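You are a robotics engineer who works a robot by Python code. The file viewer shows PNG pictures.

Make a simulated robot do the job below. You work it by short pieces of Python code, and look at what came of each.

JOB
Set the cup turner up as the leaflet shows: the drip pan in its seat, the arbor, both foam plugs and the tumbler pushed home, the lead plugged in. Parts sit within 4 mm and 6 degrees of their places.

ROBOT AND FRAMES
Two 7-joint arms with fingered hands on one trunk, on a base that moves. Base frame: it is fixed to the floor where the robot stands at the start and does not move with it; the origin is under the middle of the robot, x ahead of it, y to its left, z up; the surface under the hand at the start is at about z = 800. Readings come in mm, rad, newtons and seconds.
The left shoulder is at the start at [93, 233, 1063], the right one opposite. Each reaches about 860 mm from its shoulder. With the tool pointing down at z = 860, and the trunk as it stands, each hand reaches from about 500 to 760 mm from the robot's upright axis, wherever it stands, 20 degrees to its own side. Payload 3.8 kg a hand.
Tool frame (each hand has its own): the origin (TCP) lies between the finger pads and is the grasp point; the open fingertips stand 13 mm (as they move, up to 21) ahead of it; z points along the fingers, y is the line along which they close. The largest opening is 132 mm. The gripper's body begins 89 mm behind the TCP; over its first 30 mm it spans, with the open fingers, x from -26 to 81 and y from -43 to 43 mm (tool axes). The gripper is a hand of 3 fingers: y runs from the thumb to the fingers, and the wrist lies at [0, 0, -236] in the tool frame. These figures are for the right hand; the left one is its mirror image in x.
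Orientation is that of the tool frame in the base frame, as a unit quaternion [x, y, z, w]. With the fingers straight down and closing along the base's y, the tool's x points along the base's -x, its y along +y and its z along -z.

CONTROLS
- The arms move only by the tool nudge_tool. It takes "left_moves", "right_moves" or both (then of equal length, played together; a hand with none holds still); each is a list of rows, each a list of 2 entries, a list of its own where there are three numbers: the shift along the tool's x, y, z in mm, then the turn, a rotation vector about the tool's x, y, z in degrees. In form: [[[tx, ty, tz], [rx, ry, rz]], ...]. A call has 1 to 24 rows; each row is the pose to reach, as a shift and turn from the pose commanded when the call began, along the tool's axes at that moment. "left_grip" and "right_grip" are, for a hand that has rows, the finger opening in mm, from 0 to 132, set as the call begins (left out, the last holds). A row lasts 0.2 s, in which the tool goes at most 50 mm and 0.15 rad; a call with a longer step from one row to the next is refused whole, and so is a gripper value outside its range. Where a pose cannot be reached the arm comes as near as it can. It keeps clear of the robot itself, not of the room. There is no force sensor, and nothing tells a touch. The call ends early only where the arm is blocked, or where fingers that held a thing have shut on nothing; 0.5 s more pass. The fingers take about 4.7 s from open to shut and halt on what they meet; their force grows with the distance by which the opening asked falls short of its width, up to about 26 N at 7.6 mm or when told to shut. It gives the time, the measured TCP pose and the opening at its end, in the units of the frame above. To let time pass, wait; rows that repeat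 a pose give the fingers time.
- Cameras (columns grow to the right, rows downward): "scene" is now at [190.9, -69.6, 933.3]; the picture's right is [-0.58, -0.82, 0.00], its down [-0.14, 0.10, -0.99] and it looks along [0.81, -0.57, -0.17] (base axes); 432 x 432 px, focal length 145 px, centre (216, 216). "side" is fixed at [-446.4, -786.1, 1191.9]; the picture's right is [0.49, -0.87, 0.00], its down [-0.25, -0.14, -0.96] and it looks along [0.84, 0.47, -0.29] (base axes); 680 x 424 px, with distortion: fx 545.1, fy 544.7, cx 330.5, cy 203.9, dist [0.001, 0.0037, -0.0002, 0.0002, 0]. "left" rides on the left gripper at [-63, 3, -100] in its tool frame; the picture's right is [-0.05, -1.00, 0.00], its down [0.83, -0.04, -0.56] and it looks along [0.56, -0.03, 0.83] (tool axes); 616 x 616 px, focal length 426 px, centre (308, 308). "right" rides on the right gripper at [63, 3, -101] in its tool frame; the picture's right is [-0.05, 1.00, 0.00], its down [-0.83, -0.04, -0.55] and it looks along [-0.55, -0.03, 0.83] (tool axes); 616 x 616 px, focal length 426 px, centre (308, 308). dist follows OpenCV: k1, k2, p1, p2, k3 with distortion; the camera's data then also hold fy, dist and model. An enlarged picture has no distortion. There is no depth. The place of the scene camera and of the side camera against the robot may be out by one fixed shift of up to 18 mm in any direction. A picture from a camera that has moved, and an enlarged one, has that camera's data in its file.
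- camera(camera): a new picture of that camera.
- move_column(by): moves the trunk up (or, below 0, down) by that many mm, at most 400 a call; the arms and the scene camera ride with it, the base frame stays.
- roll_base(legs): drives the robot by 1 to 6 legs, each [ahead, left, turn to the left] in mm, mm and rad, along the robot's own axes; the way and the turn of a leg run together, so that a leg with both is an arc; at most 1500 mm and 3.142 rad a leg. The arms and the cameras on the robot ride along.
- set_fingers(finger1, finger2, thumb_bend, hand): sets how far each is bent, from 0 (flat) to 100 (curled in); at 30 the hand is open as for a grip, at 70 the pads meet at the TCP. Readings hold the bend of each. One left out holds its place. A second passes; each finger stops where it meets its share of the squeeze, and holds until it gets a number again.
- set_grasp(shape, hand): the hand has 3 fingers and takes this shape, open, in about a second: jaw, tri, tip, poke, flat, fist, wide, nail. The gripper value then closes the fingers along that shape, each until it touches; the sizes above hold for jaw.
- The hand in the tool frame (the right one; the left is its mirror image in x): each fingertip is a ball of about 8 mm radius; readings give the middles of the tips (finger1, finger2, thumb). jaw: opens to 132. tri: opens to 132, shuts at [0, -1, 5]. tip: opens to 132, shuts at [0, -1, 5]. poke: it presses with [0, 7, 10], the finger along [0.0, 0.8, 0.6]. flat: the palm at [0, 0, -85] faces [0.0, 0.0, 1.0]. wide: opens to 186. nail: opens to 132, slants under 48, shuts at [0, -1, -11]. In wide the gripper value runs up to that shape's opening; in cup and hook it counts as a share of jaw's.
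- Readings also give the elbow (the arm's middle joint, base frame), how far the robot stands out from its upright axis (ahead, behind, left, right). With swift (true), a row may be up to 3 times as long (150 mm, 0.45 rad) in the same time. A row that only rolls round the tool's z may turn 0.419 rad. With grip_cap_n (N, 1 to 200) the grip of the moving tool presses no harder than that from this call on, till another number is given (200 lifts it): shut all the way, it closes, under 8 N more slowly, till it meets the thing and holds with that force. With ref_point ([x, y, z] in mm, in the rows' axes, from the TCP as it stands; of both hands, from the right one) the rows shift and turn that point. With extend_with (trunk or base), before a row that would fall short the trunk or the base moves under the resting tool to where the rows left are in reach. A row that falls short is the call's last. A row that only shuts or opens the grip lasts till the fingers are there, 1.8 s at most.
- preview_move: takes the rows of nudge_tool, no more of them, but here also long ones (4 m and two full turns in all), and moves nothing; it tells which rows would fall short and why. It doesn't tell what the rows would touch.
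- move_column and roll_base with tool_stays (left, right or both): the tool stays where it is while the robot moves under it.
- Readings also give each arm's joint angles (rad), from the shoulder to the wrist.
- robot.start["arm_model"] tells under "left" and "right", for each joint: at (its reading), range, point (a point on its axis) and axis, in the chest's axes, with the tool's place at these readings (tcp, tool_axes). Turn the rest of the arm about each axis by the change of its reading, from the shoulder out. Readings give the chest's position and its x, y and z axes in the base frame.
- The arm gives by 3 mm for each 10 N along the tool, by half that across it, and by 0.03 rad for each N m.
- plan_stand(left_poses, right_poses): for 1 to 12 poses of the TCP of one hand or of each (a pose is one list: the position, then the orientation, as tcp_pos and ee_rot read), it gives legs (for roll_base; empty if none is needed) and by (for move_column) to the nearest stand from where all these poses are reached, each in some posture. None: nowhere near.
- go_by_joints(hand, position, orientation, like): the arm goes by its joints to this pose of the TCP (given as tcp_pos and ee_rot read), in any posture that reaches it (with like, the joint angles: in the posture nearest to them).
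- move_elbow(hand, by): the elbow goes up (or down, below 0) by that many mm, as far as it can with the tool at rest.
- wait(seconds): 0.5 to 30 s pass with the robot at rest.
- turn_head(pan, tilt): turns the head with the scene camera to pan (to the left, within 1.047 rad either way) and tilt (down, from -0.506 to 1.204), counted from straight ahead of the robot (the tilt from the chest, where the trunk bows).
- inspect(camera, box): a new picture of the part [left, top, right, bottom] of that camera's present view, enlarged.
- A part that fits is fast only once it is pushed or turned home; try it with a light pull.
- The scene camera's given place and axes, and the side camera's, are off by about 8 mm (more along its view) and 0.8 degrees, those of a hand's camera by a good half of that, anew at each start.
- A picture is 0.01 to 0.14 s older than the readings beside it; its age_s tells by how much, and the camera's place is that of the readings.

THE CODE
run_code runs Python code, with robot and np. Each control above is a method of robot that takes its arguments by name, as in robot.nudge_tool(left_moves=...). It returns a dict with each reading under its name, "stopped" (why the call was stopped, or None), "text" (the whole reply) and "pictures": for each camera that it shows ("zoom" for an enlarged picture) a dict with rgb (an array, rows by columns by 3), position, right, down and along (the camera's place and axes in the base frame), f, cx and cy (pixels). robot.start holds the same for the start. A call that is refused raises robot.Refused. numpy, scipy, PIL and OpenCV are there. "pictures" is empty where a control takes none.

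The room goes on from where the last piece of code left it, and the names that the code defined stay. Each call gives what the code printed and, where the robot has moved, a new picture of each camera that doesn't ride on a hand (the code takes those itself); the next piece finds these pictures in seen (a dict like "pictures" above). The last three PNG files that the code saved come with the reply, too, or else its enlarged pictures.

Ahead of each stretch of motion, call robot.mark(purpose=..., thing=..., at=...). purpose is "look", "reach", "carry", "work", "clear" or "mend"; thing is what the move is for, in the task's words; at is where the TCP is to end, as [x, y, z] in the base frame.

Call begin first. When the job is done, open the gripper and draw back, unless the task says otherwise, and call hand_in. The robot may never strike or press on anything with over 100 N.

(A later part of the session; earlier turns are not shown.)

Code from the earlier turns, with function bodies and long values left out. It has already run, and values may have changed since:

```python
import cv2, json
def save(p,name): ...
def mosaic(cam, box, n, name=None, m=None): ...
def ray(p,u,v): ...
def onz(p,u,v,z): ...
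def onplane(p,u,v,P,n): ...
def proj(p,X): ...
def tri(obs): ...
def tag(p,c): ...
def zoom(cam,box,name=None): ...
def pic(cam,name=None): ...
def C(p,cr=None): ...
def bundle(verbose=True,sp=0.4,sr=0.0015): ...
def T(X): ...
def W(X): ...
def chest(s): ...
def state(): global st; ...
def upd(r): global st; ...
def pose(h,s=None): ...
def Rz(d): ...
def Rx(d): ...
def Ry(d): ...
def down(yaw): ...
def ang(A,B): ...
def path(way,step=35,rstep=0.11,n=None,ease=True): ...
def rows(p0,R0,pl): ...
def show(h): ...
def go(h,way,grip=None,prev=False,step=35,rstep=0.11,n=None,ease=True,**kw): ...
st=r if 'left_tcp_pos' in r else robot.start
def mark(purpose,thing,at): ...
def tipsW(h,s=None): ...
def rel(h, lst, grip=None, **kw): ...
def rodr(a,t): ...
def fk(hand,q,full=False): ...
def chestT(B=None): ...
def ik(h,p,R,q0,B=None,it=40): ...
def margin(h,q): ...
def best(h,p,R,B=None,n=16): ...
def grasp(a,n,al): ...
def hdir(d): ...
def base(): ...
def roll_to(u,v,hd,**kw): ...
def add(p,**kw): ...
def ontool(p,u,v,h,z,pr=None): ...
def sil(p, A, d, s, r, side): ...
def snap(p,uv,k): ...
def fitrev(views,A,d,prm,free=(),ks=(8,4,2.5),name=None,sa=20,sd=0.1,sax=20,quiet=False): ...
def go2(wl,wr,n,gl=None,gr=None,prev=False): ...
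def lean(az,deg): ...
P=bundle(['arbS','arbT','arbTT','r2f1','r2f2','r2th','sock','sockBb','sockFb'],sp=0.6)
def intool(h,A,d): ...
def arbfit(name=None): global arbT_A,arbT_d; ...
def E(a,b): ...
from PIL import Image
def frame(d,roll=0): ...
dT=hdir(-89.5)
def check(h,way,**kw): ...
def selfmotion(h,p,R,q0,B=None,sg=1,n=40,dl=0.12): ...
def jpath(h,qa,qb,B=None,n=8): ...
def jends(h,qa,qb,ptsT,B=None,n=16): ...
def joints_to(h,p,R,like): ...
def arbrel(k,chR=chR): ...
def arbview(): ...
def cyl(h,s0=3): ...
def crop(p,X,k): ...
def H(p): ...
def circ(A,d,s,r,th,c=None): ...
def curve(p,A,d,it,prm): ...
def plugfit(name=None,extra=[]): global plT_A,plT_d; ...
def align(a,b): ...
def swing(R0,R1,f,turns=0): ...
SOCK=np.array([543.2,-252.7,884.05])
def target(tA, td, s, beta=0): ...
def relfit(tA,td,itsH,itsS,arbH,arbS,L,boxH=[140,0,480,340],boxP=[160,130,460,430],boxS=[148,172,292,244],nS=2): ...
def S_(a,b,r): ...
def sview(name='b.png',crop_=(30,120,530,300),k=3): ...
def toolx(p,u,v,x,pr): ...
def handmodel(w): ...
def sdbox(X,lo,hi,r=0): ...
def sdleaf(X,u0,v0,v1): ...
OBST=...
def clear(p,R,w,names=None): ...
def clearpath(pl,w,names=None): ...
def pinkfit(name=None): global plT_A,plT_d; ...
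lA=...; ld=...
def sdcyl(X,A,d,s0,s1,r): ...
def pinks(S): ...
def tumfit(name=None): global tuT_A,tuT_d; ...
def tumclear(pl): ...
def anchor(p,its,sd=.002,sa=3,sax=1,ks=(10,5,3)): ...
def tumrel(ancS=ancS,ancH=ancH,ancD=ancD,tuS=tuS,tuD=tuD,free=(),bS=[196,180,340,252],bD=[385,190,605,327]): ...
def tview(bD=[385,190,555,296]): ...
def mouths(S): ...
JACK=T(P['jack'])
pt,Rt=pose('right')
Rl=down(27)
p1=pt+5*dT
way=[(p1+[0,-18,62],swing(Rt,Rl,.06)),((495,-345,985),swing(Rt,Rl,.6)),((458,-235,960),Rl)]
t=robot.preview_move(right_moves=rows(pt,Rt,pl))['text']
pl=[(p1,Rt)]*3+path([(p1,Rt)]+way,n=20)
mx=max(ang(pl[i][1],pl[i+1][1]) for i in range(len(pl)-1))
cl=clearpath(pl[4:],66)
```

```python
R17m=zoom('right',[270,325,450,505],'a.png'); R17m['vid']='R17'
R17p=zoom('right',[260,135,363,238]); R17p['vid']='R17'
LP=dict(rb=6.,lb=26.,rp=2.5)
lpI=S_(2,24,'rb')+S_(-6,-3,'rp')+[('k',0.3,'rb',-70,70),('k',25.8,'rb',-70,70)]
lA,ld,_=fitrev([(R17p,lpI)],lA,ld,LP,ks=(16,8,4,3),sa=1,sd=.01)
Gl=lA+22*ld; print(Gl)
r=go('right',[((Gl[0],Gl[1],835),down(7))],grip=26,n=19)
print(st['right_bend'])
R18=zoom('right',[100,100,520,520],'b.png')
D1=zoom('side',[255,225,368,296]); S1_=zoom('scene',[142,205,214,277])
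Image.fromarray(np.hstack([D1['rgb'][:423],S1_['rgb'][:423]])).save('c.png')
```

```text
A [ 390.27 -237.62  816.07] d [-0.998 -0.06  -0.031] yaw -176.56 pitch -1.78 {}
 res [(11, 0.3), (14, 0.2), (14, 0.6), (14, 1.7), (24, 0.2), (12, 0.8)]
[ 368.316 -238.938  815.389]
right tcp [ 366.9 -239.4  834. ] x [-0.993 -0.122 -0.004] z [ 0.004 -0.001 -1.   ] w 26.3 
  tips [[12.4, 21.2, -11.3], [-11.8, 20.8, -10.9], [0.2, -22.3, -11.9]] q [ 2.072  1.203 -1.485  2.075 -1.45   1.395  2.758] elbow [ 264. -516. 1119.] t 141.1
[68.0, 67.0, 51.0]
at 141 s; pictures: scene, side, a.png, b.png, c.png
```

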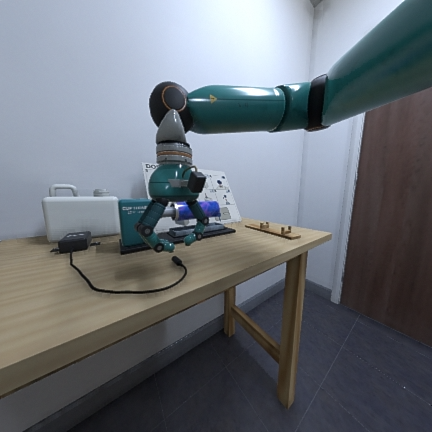

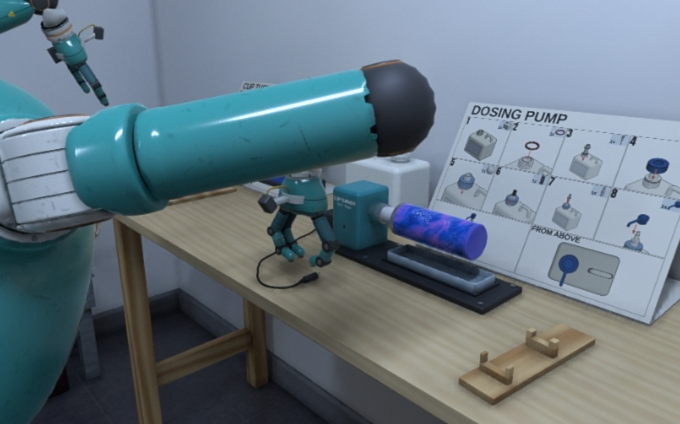

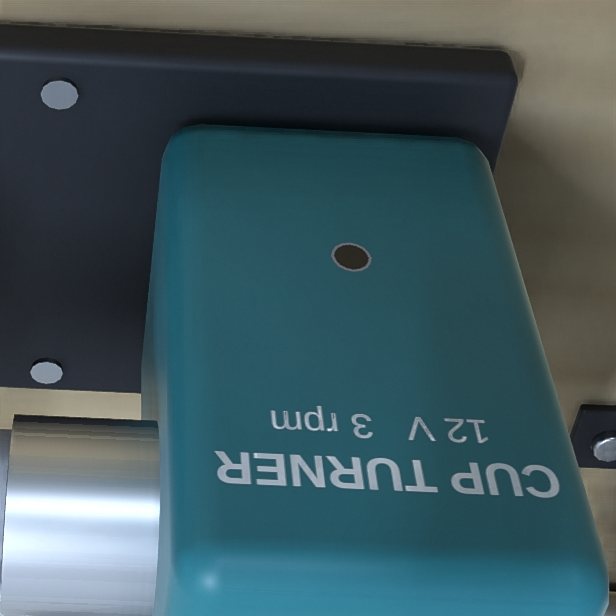

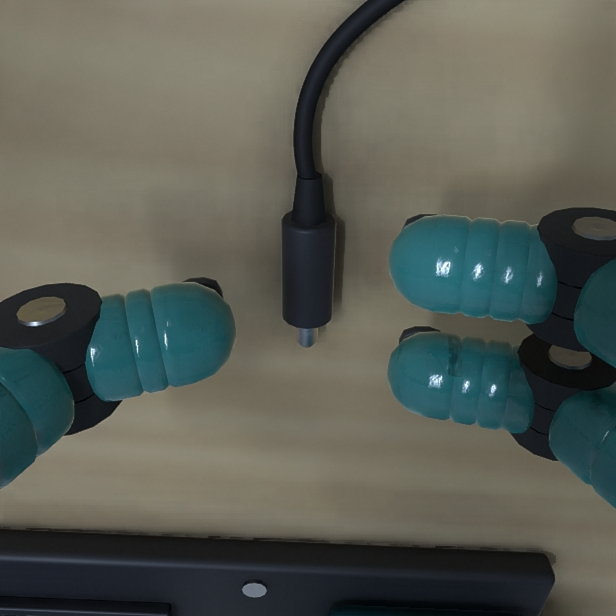

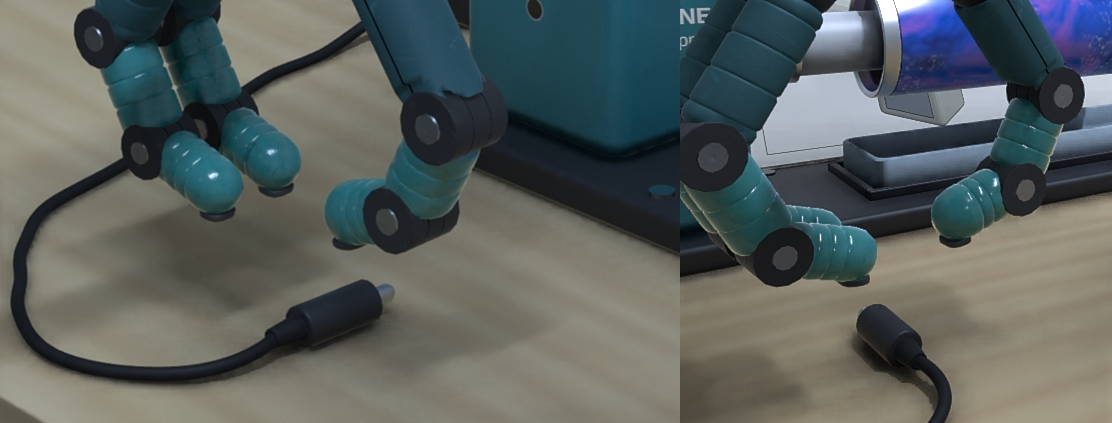

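```python
R18z=zoom('right',[240,205,380,345])
A0=np.array([392.7,-238,805.]); d0=hdir(184.5)
pt,Rt=pose('right')
lpB=S_(2,24,'rb')+[('k',0.3,'rb',-70,70),('k',25.8,'rb',-70,70)]
A1,d1,_=fitrev([(H(R18z),lpI)],A0,d0,LP,ks=(24,12,6,3),sd=.01,name='a.png')
print('at z 805:',T(onz(C(H(R18z)),*proj(C(H(R18z)),W(A1)),805)))
A2,d2,_=fitrev([(H(R18z),lpI),(R17p,lpI),(D1,lpB),(S1_,lpB)],A0,d0,LP,ks=(16,8,4),sd=.01)
print('screw',T(onz(C(H(R18)),255,589.5,T(P['scFL'])[2])),T(P['scFL']))
print('R17 screws',T(onz(C(R17m),59.5,95,T(P['scFL'])[2])),T(onz(C(R17m),46.5,372.5,T(P['scFL'])[2])),T(P['scBL']))
print('jack',[T(onplane(C(R17m),*uv,W(JACK),W(hdir(.5)))).round(2) for uv in [(351.3,256.8),(334,255),(369,258.5),(331.5,255),(371.5,258.5)]])
```

```text
A [ 389.96 -238.41  809.25] d [-0.999 -0.055 -0.002] yaw -176.86 pitch -0.12 {}
 res [(12, 0.2), (14, 0.3), (12, 1.8), (8, 1.0), (24, 0.3), (9, 1.3)]
at z 805: [ 392.869 -238.222  805.   ]
A [ 392.57 -238.    805.28] d [-0.999 -0.054 -0.007] yaw -176.93 pitch -0.38 {}
 res [(14, 0.8), (0, None), (12, 0.1), (1, 1.9), (20, 2.0), (9, 1.0), (7, 3.5), (14, 2.5), (7, 3.8), (13, 3.0), (1, 2.8), (9, 2.1), (14, 0.2), (1, 0.5), (24, 1.5), (13, 3.4), (14, 1.1), (14, 0.5), (24, 0.5), (23, 2.6)]
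screw [ 499.005 -248.18   812.541] [ 498.401 -247.734  812.541]
R17 screws [ 501.089 -247.39   812.541] [ 591.761 -246.87   812.541] [ 588.017 -246.991  812.586]
jack [array([ 501.06, -188.45,  856.48]), array([ 501.09, -191.81,  856.22]), array([ 501.03, -185.01,  856.71]), array([ 501.09, -192.3 ,  856.25]), array([ 501.02, -184.52,  856.67])]
at 141 s; pictures: a.png
```

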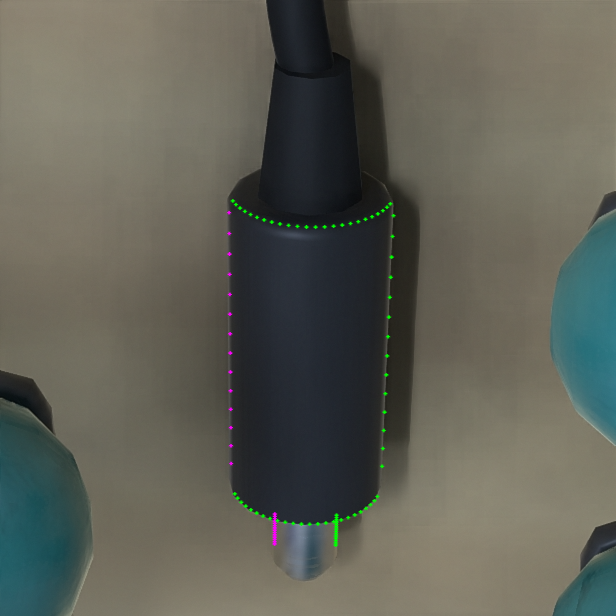

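```python
LP=dict(rb=6.15,lb=26.5,rp=2.55)
lpI=S_(2,24,'rb')+S_(-6,-3,'rp')+[('k',0.3,'rb',-70,70),('k',26.3,'rb',-70,70)]
dv=np.array([3.9,0.5,-37.5])
r=rel('right',[dv*[.6,.6,.3],dv*[1,1,.65],dv*[1,1,.88],dv],grip=22)
R19=zoom('right',[170,170,450,450],'b.png')
A1,d1,_=fitrev([(H(R19),lpI)],(392.8,-238.2,805.2),hdir(183.1),LP,ks=(16,8,4,3),sd=.01,sa=1)
print(intool('right',A1,d1))
D1=zoom('side',[255,235,368,306]); S1_=zoom('scene',[142,220,214,292])
Image.fromarray(np.hstack([D1['rgb'][:423],S1_['rgb'][:423]])).save('c.png')
```

```text
right tcp [ 370.4 -238.3  796.1] x [-0.993 -0.122 -0.002] z [ 0.002  0.    -1.   ] w 22.1 
  tips [[11.9, 18.7, -10.8], [-11.9, 19.5, -11.9], [-0.6, -20.2, -11.8]] q [ 2.002  1.169 -1.515  2.054 -1.531  1.344  2.765] elbow [ 268. -510. 1100.] t 142.2
A [ 391.96 -238.03  805.83] d [-0.999 -0.047 -0.018] yaw -177.29 pitch -1.04 {}
 res [(14, 0.5), (14, 0.3), (5, 0.5), (6, 2.5), (24, 0.2), (13, 0.5)]
(array([-21.497,  -2.386,  -9.693]), array([0.997, 0.075, 0.016]))
at 142 s; pictures: scene, side, b.png, c.png
```

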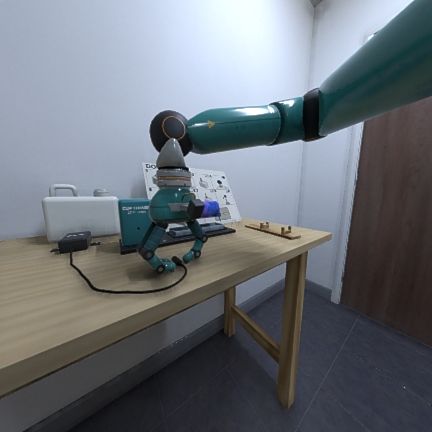

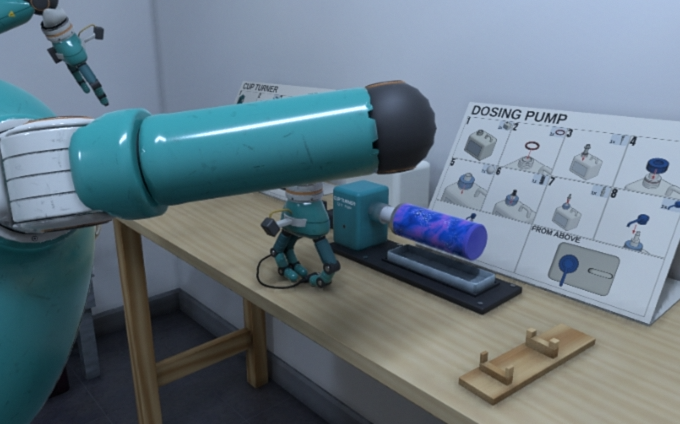

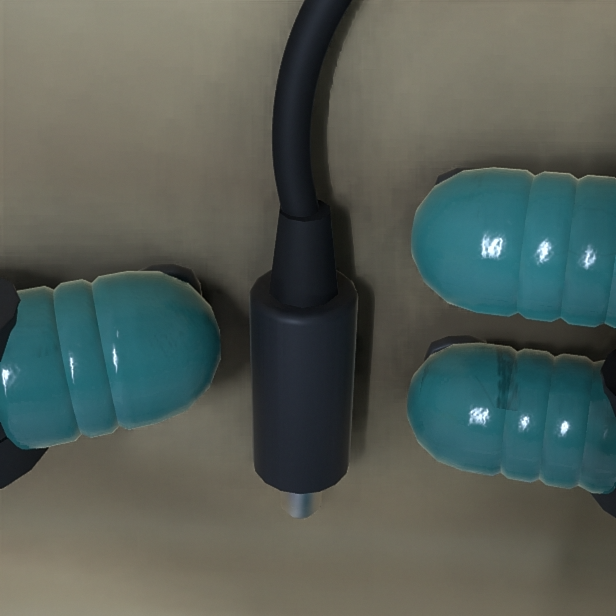

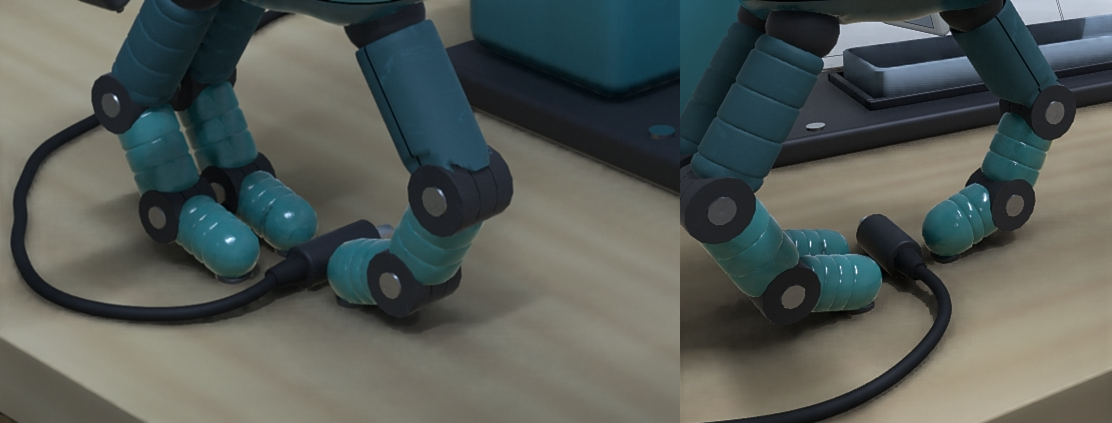

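```python
r=rel('right',[(0,-0.6,0)]*7,grip=3,grip_cap_n=6)
print(st['right_bend'])
lpT_A,lpT_d=intool('right',A1,d1)
def leadview(bD,bS):
    global R20,D1,S1_
    R20=zoom('right',[170,170,450,450],'b.png')
    D1=zoom('side',bD); S1_=zoom('scene',bS)
    Image.fromarray(np.hstack([D1['rgb'][:423],S1_['rgb'][:423]])).save('c.png')
leadview([255,235,368,306],[142,220,214,292])
```

```text
right tcp [ 372.3 -239.4  796.8] x [-0.993 -0.122 -0.004] z [ 0.004 -0.001 -1.   ] w 7.6 
  tips [[12.3, 9.6, -11.3], [-12.0, 10.9, -11.8], [-0.1, -12.9, -13.4]] q [ 2.002  1.169 -1.515  2.053 -1.531  1.344  2.761] elbow [ 268. -510. 1100.] t 144.6
[74.0, 73.0, 89.0]
at 145 s; pictures: scene, side, b.png, c.png
```

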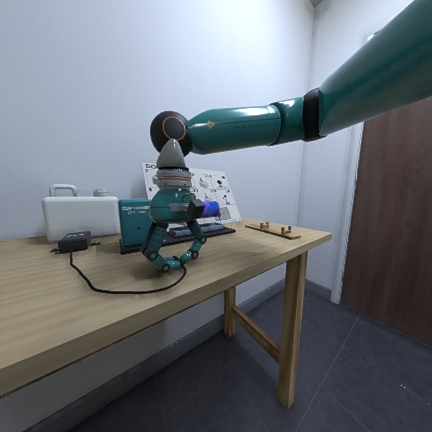

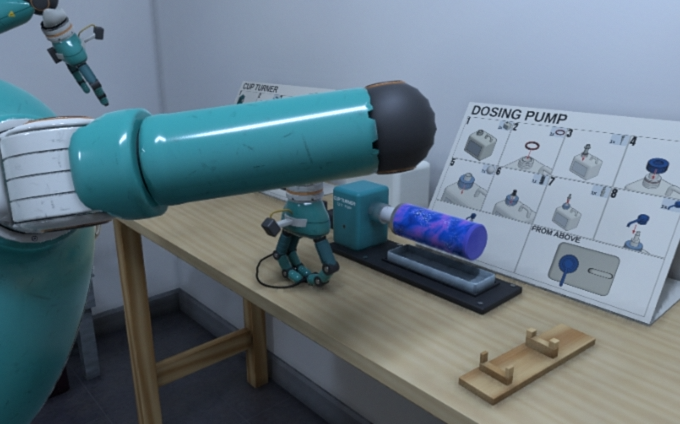

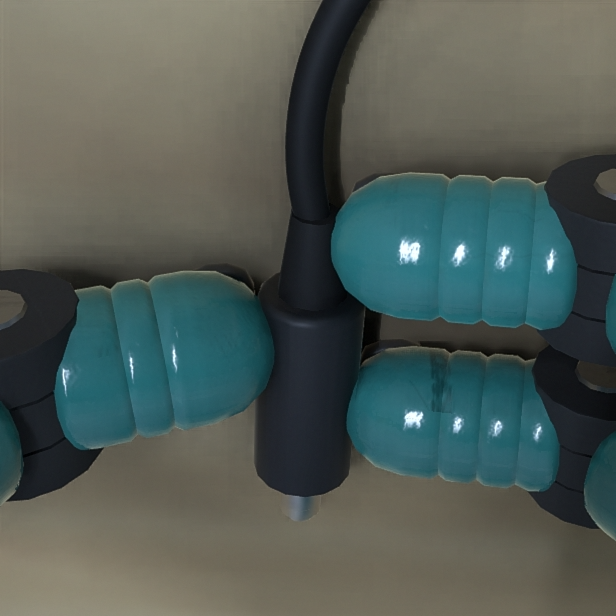

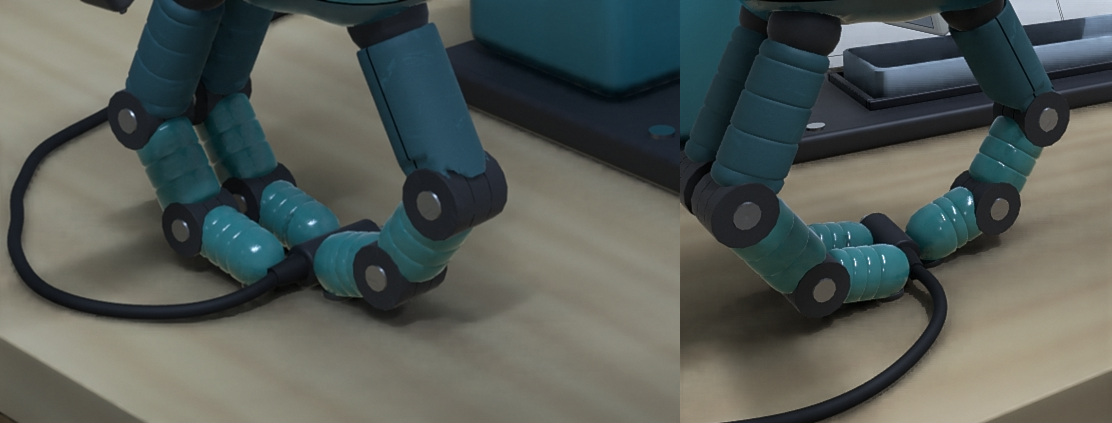

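```python
mark('carry',"lead's plug",(479,-188.5,844))
r=rel('right',[(0,0,3),(0,0,10),(0,0,18)])
print(st['right_bend'])
leadview([255,230,368,301],[142,215,214,287])
lpH=[('s',2,8,'rb',1),('s',2,4.5,'rb',-1)]+S_(-6,-4,'rp')+[('k',0.3,'rb',-75,75),('k',26.3,'rb',-45,45)]
pt,Rt=pose('right')
A1,d1,_=fitrev([(H(R20),lpH+S_(32,34,3.25)[:1]+[('s',20,25,'rb',-1)])],pt+Rt@lpT_A,Rt@lpT_d,LP,ks=(12,6,3),sd=.03,sa=1,name='a.png')
print(intool('right',A1,d1))
```

```text
right tcp [ 371.4 -238.6  815.2] x [-0.993 -0.122 -0.002] z [ 0.002  0.    -1.   ] w 7.6 
  tips [[12.3, 9.6, -11.3], [-12.0, 10.9, -11.8], [-0.1, -12.9, -13.4]] q [ 2.028  1.183 -1.492  2.058 -1.494  1.374  2.756] elbow [ 267. -514. 1110.] t 145.7
[74.0, 73.0, 89.0]
A [ 393.8  -238.09  824.83] d [-0.994 -0.068 -0.084] yaw -176.08 pitch -4.84 {}
 res [(8, 0.1), (14, 0.4), (6, 2.0), (13, 1.7), (24, 0.6), (13, 0.5), (14, 0.5), (1, 3.0)]
(array([-22.275,  -2.188,  -9.582]), array([0.995, 0.053, 0.082]))
at 148 s; pictures: scene, side, b.png, c.png, a.png
```

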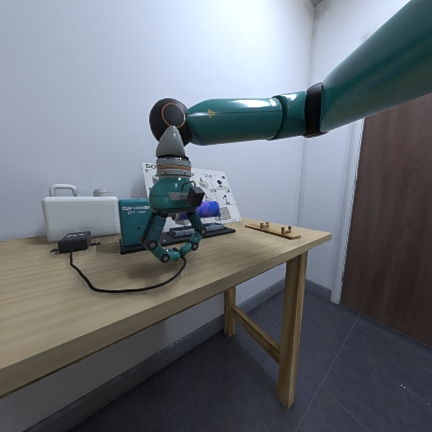

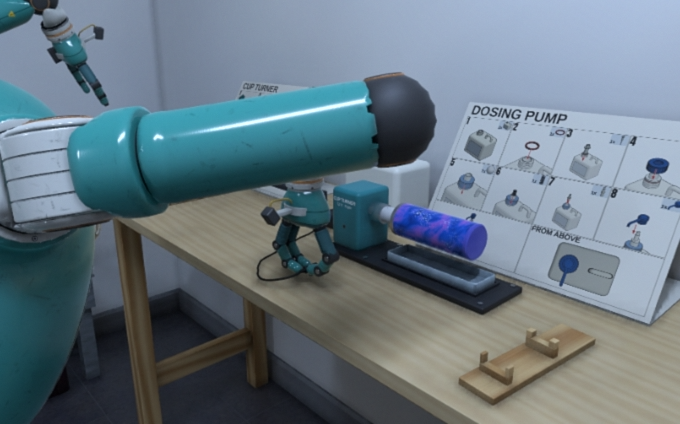

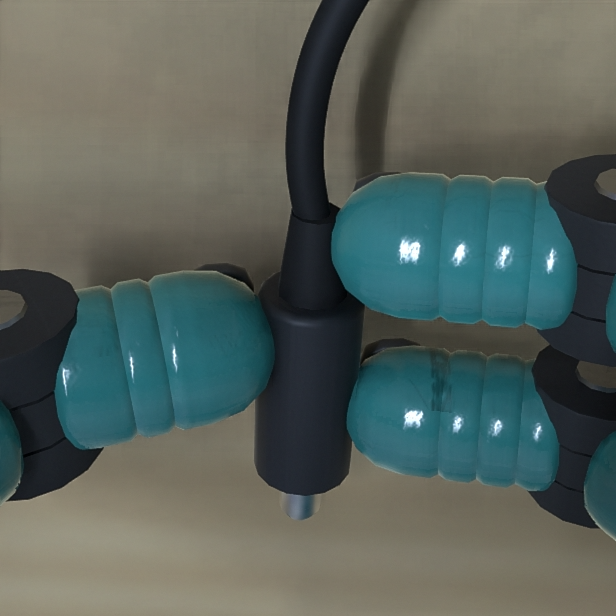

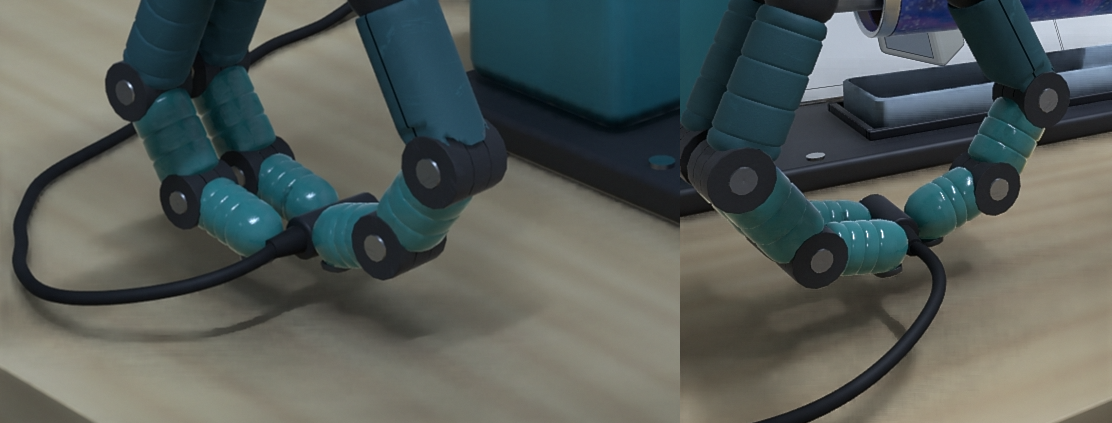

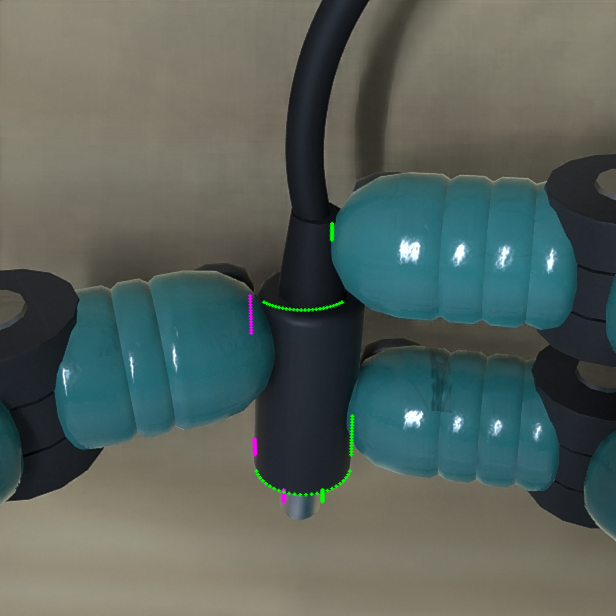

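```python
lpT_A=np.array([-21.7,-2.3,-10.0]); lpT_d=np.array([0.9947,0.103,0]); R20ref=R20
nJ=hdir(0.5); Rj=down(6.4); JACK=np.array([501.1,-188.7,853.9])
pj=JACK-15*nJ-Rj@lpT_A; print(pj)
way=[((400,-222,838),Rj),(pj-22*nJ+[0,-2,0],Rj),(pj,Rj)]
if check('right',way):
    r=go('right',way,step=16)
    leadview([290,190,403,261],[100,190,172,262])
    R21=zoom('right',[200,290,420,510],'a.png'); R21w=pic('right')
```

```text
[ 464.279 -188.964  843.9  ]
5 rows: every row is in reach
right tcp [ 464.2 -189.2  842.8] x [-0.994 -0.114  0.002] z [-0.001 -0.002 -1.   ] w 7.6 
  tips [[12.3, 9.6, -11.3], [-12.0, 10.9, -11.8], [0.0, -13.3, -11.5]] q [ 2.1    0.934 -1.475  1.6   -1.412  1.459  2.567] elbow [ 309. -442. 1109.] t 154.4
at 158 s; pictures: scene, side, b.png, c.png, a.png
```

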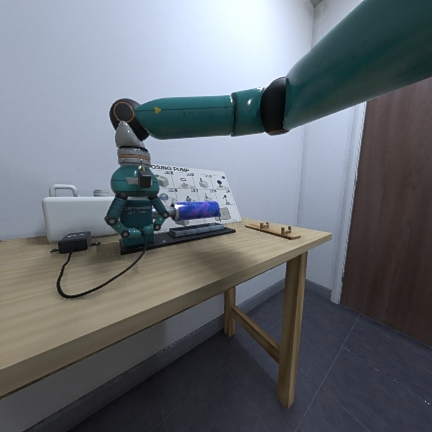

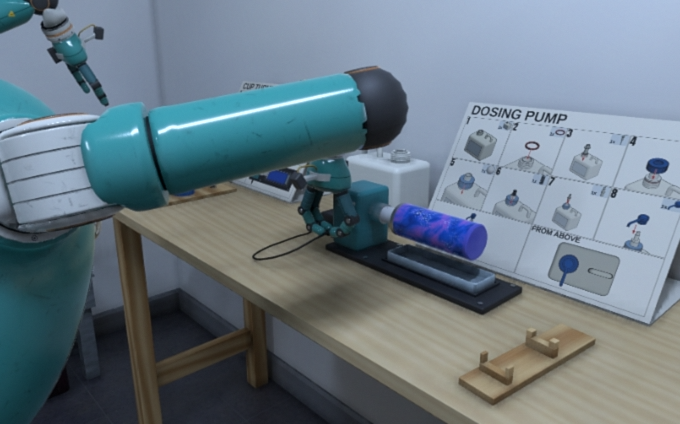

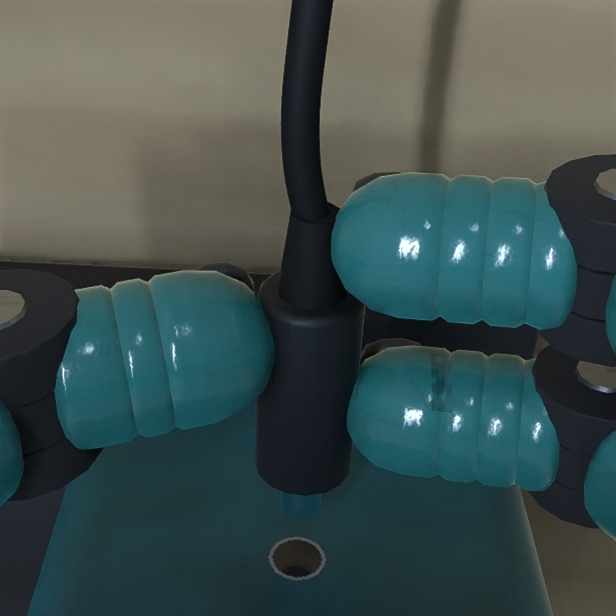

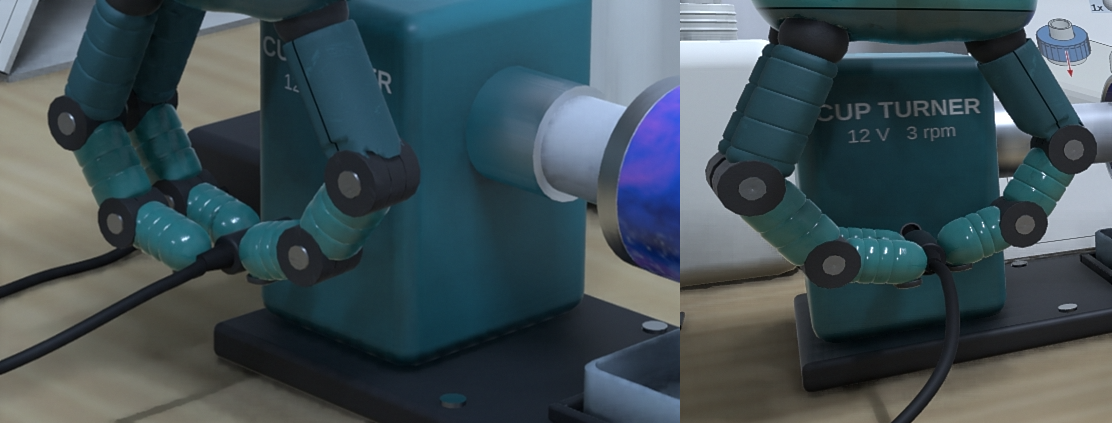

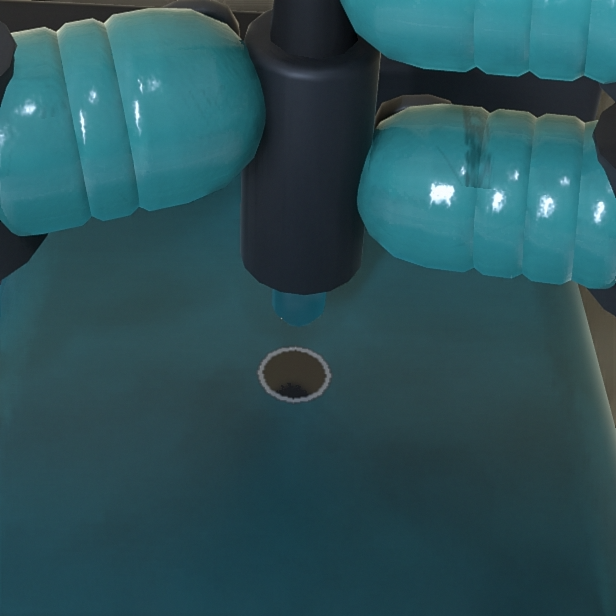

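```python
pt,Rt=pose('right'); p=C(H(R21))
Jh=T(onplane(p,294.5,374.5,W(JACK),W(nJ))); print('jack by hand cam',Jh,'ring width',np.linalg.norm(onplane(p,259.5,374,W(JACK),W(nJ))-onplane(p,329.5,375,W(JACK),W(nJ))))
A=pt+Rt@lpT_A; print('model front',A,'tip',A+9*nJ,proj(p,W(np.array([A,A+6.5*nJ,A+9*nJ]))))
print('pin ball by ray',T(onz(p,299,300,A[2])))
def shifted(p,du,dv):
    q=dict(p); q['cx']+=du; q['cy']+=dv; return q
k=D1['f']/545.1
Dg=C(shifted(D1,(290-255)*k,(190-235)*k)); Sg=C(shifted(S1_,(100-142)*6,(190-220)*6))
for a,b,c_,d_ in [((376,280),(319,210),(298,258),(345,224)),((429,206),(367,119),(349,185),(394,150)),((178,230),(144,288),(114,224),(154,264))]:
    X0,e0=tri([(Dg,*a),(Sg,*b)]); X1,e1=tri([(C(D1),*c_),(C(S1_),*d_)]); print(T(X0).round(1),T(X1).round(1),'front',(np.array([392.6,-238.3,805.6])+T(X1-X0)).round(2),e0.round(1),e1.round(1))
print('jack in scene',proj(C(S1_),W(JACK)),T(onplane(C(S1_),231,223,W(JACK),W(nJ)))-[0,0,3.8],'screw',proj(C(S1_),P['scFL']),proj(C(D1),P['scFL']))
print('relief end',T(tri([(C(D1),203,262),(C(S1_),256,256),(C(H(R20)),313,212)])[0]),A-36*nJ)
Image.fromarray(S1_['rgb'][200:300,190:310]).resize((840,700),Image.BICUBIC).save('c.png')
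```

```text
jack by hand cam [ 501.1   -188.664  854.962] ring width 7.450295107733511
model front [ 486.001 -188.951  852.767] tip [ 495.001 -188.873  852.767] [[300.394 254.803]
 [297.232 301.208]
 [296.063 318.354]]
pin ball by ray [ 492.315 -188.721  852.767]
[ 366.2 -272.8  813.6] [ 457.3 -223.3  860.6] front [ 483.64 -188.82  852.52] [0.4 0.4] [0.2 0.2]
[ 368.1 -292.8  841.2] [ 458.9 -243.4  887.6] front [ 483.37 -188.93  851.94] [0.5 0.5] [0. 0.]
[ 347.1 -209.5  812.9] [ 439.1 -160.   858.7] front [ 484.57 -188.78  851.49] [0.6 0.6] [0.1 0.1]
jack in scene [230.16  231.625] [ 501.105 -189.251  853.567] screw [387.263 306.304] [454.934 398.146]
relief end [ 448.784 -190.568  853.694] [ 450.003 -189.265  852.767]
at 158 s; pictures: c.png
```

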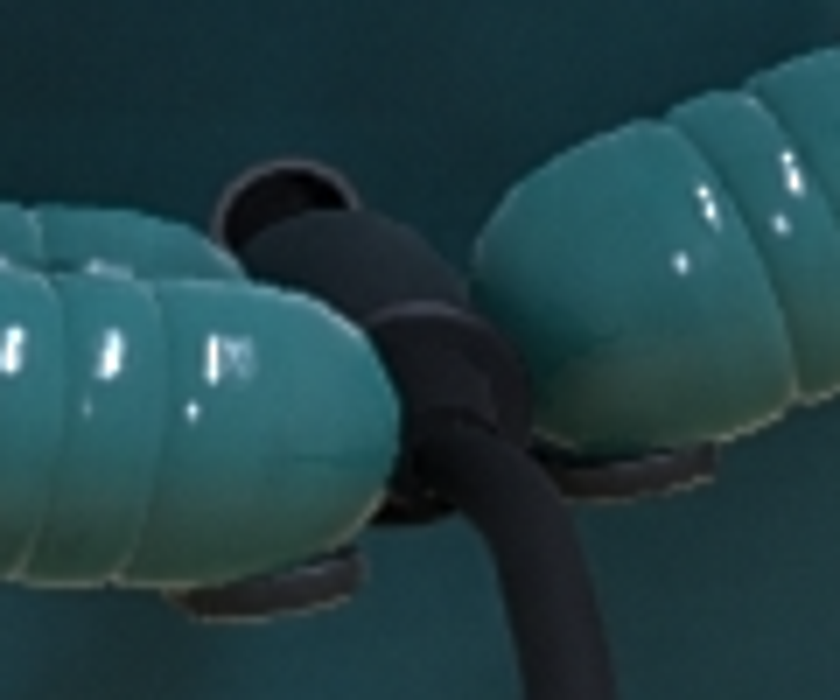

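```python
mark('work',"lead's plug",(479.4,-188.8,844.5))
c=np.array([0,0,1.7])
r=rel('right',[nJ*2.5+c,nJ*5.5+c])
def jview():
    global R21,R20,S1_,D1
    R21=zoom('right',[200,270,420,490]); S1_=zoom('scene',[100,190,172,262]); D1=zoom('side',[290,190,403,261])
    s=cv2.resize(S1_['rgb'][200:288,195:295],(700,616),interpolation=cv2.INTER_CUBIC)
    d=cv2.resize(D1['rgb'][150:304,190:350],(640,616),interpolation=cv2.INTER_CUBIC)
    Image.fromarray(np.hstack([R21['rgb'],s,d])).save('a.png')
jview()
for g in (10,11): print(g,((proj(C(S1_),W(np.array([JACK+[0,0,3.8],JACK-g*nJ+[0,0,6.15],JACK-(g+26.5)*nJ+[0,0,6.15]])))-[195,200])*7).round(0).tolist())
pt,Rt=pose('right'); print(proj(C(H(R21)),W(pt+Rt@lpT_A+np.outer([0,9,10,11,12],nJ))).round(1).tolist())
```

```text
right tcp [ 470.1 -189.5  845.3] x [-0.994 -0.112 -0.   ] z [ 0.    -0.002 -1.   ] w 7.6 
  tips [[12.3, 9.6, -11.3], [-12.0, 10.9, -11.8], [0.0, -13.3, -11.5]] q [ 2.101  0.925 -1.473  1.574 -1.41   1.463  2.552] elbow [ 307. -436. 1110.] t 159.3
10 [[241.0, 157.0], [262.0, 148.0], [333.0, 237.0]]
11 [[241.0, 157.0], [265.0, 151.0], [336.0, 241.0]]
[[300.4, 310.8], [296.2, 374.2], [295.8, 381.0], [295.4, 387.7], [294.9, 394.3]]
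at 161 s; pictures: scene, side, a.png
```

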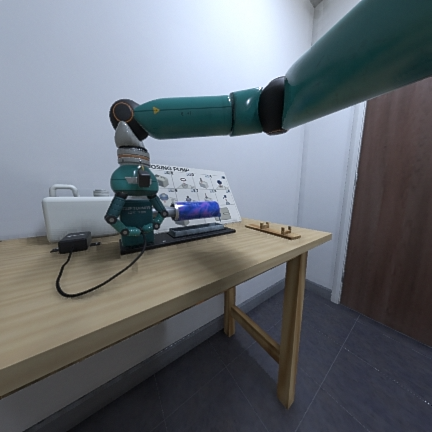

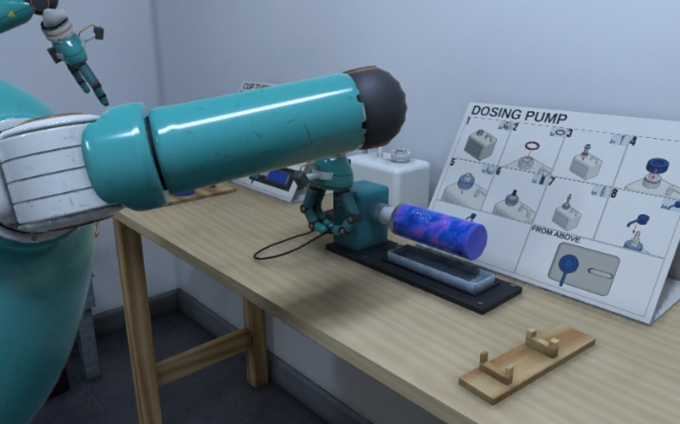

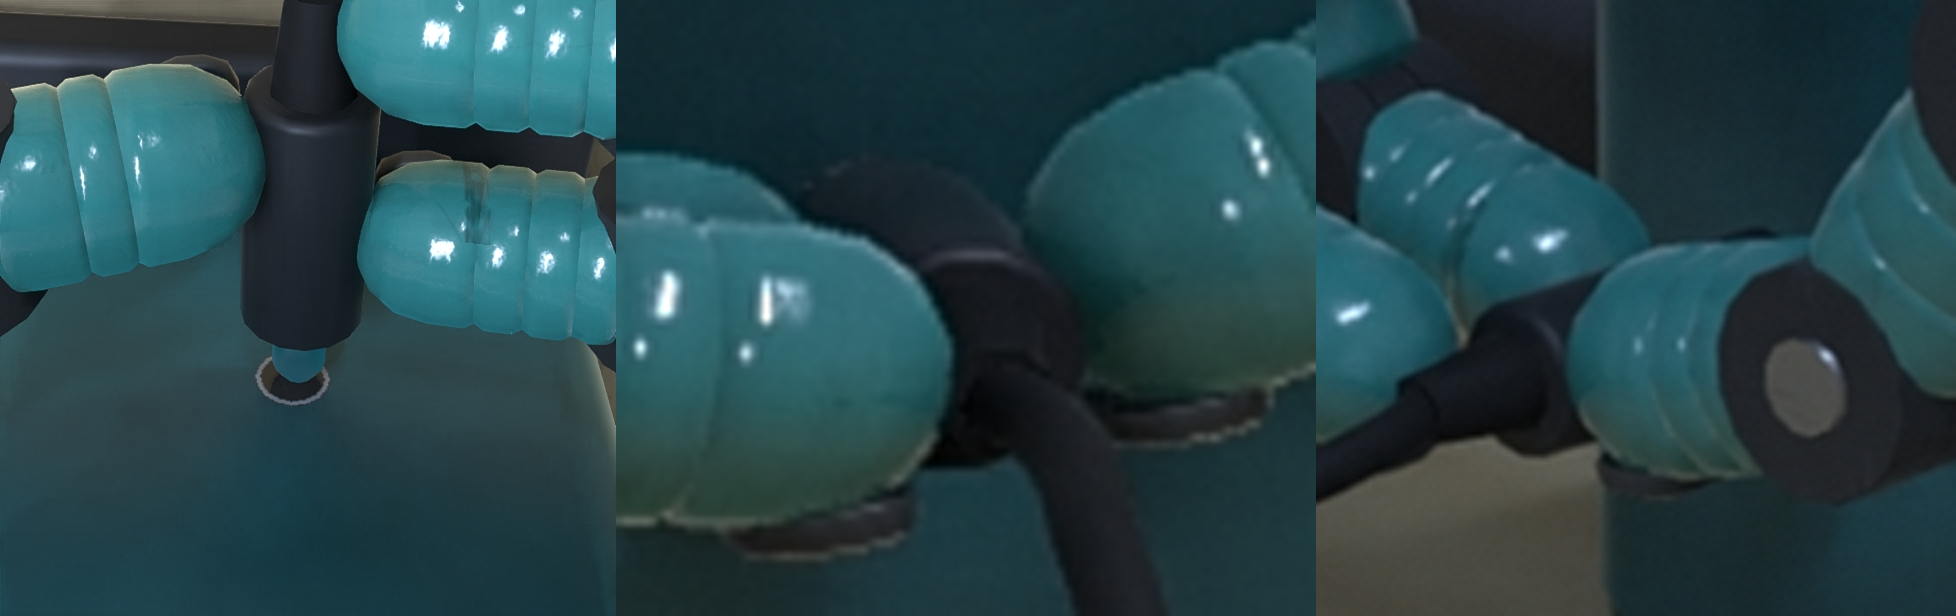

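```python
c=np.array([0,-0.5,0.3])
r=rel('right',[nJ*k+c for k in (0.8,2.5,4.5,6.2)])
jview()
```

```text
right tcp [ 474.8 -189.2  846.1] x [-0.994 -0.114  0.   ] z [ 0.  0. -1.] w 7.1 
  tips [[12.3, 9.6, -11.3], [-12.0, 10.9, -11.8], [0.0, -13.3, -11.5]] q [ 2.1    0.918 -1.473  1.55  -1.41   1.466  2.532] elbow [ 308. -433. 1108.] t 166.6
at 167 s; pictures: scene, side, a.png
```

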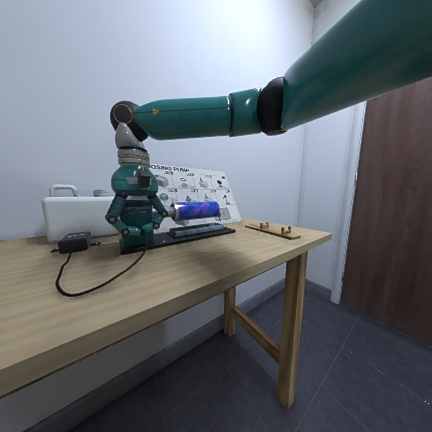

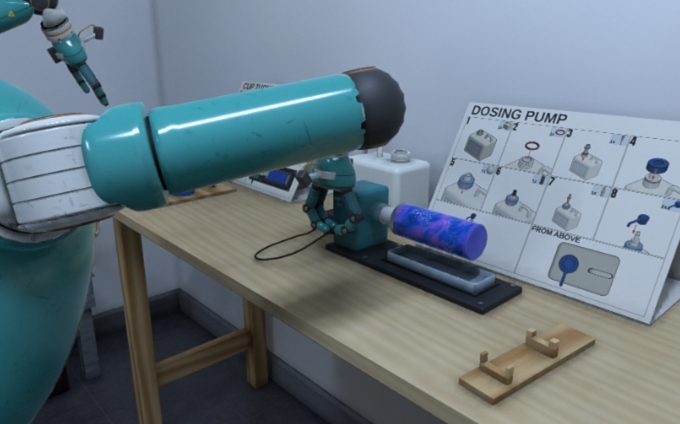

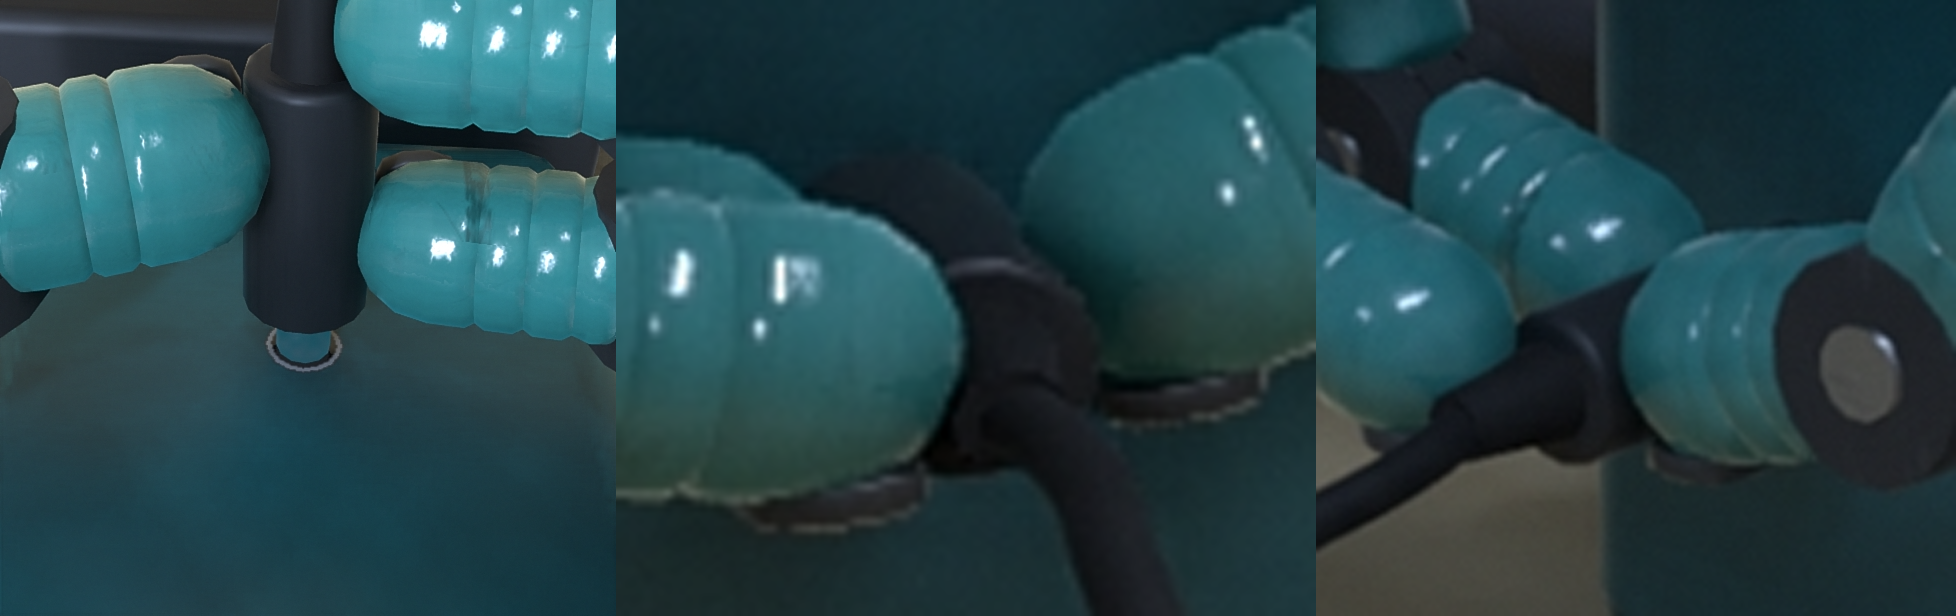

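```python
R22=zoom('right',[256,335,359,438]); 
im=np.clip(R22['rgb'].astype(float)*1.5,0,255).astype(np.uint8); Image.fromarray(im).resize((1232,1232),Image.BICUBIC).crop((250,350,1000,950)).save('b.png')
```

```text
at 167 s; pictures: b.png
```

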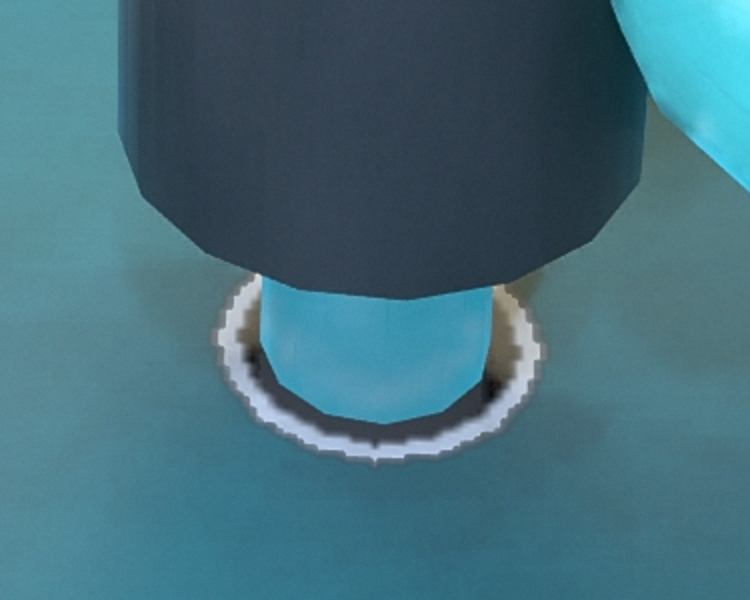

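```python
r=rel('right',[nJ*0,nJ*0],grip_cap_n=17)
print(st['right_bend']); jview()
```

```text
right tcp [ 474.8 -189.2  846.1] x [-0.994 -0.114  0.   ] z [ 0.  0. -1.] w 5.8 
  tips [[12.5, 9.5, -11.8], [-11.9, 10.6, -10.7], [0.0, -12.0, -12.2]] q [ 2.1    0.918 -1.473  1.55  -1.41   1.466  2.532] elbow [ 306. -435. 1109.] t 167.0
[74.0, 73.0, 89.0]
at 167 s; pictures: scene, side, a.png
```

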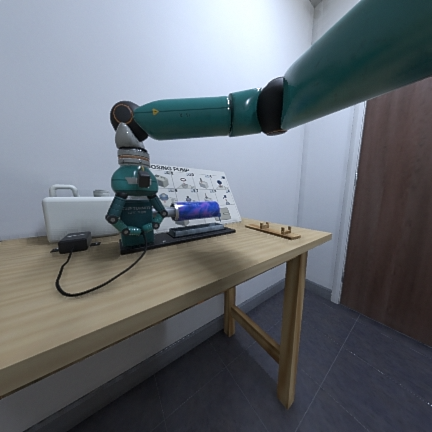

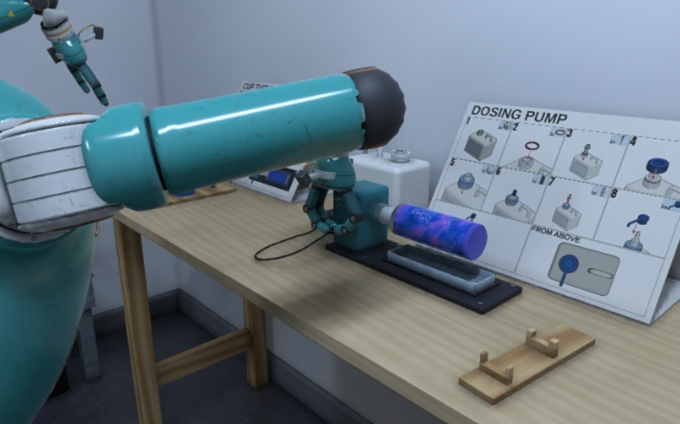

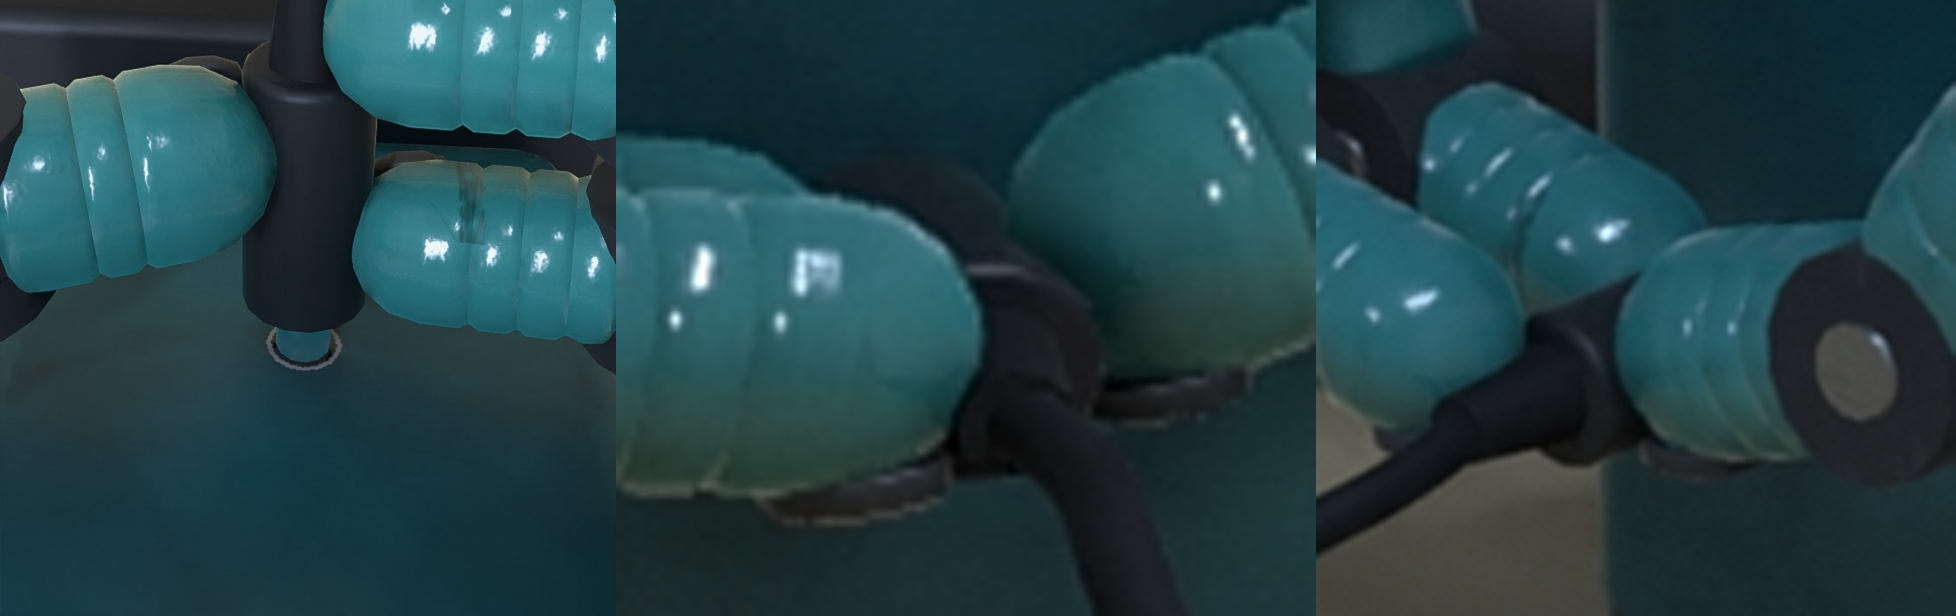

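```python
c=np.array([0,0,-0.2])
r=rel('right',[nJ*k+c for k in (1.2,2.5)])
jview()
```

```text
right tcp [ 475.9 -189.8  845.4] x [-0.994 -0.114  0.   ] z [ 0.  0. -1.] w 4.8 
  tips [[12.0, 8.9, -10.9], [-12.0, 10.0, -10.3], [0.1, -12.0, -12.0]] q [ 2.1    0.915 -1.471  1.541 -1.41   1.466  2.525] elbow [ 312. -435. 1108.] t 167.8
at 168 s; pictures: scene, side, a.png
```

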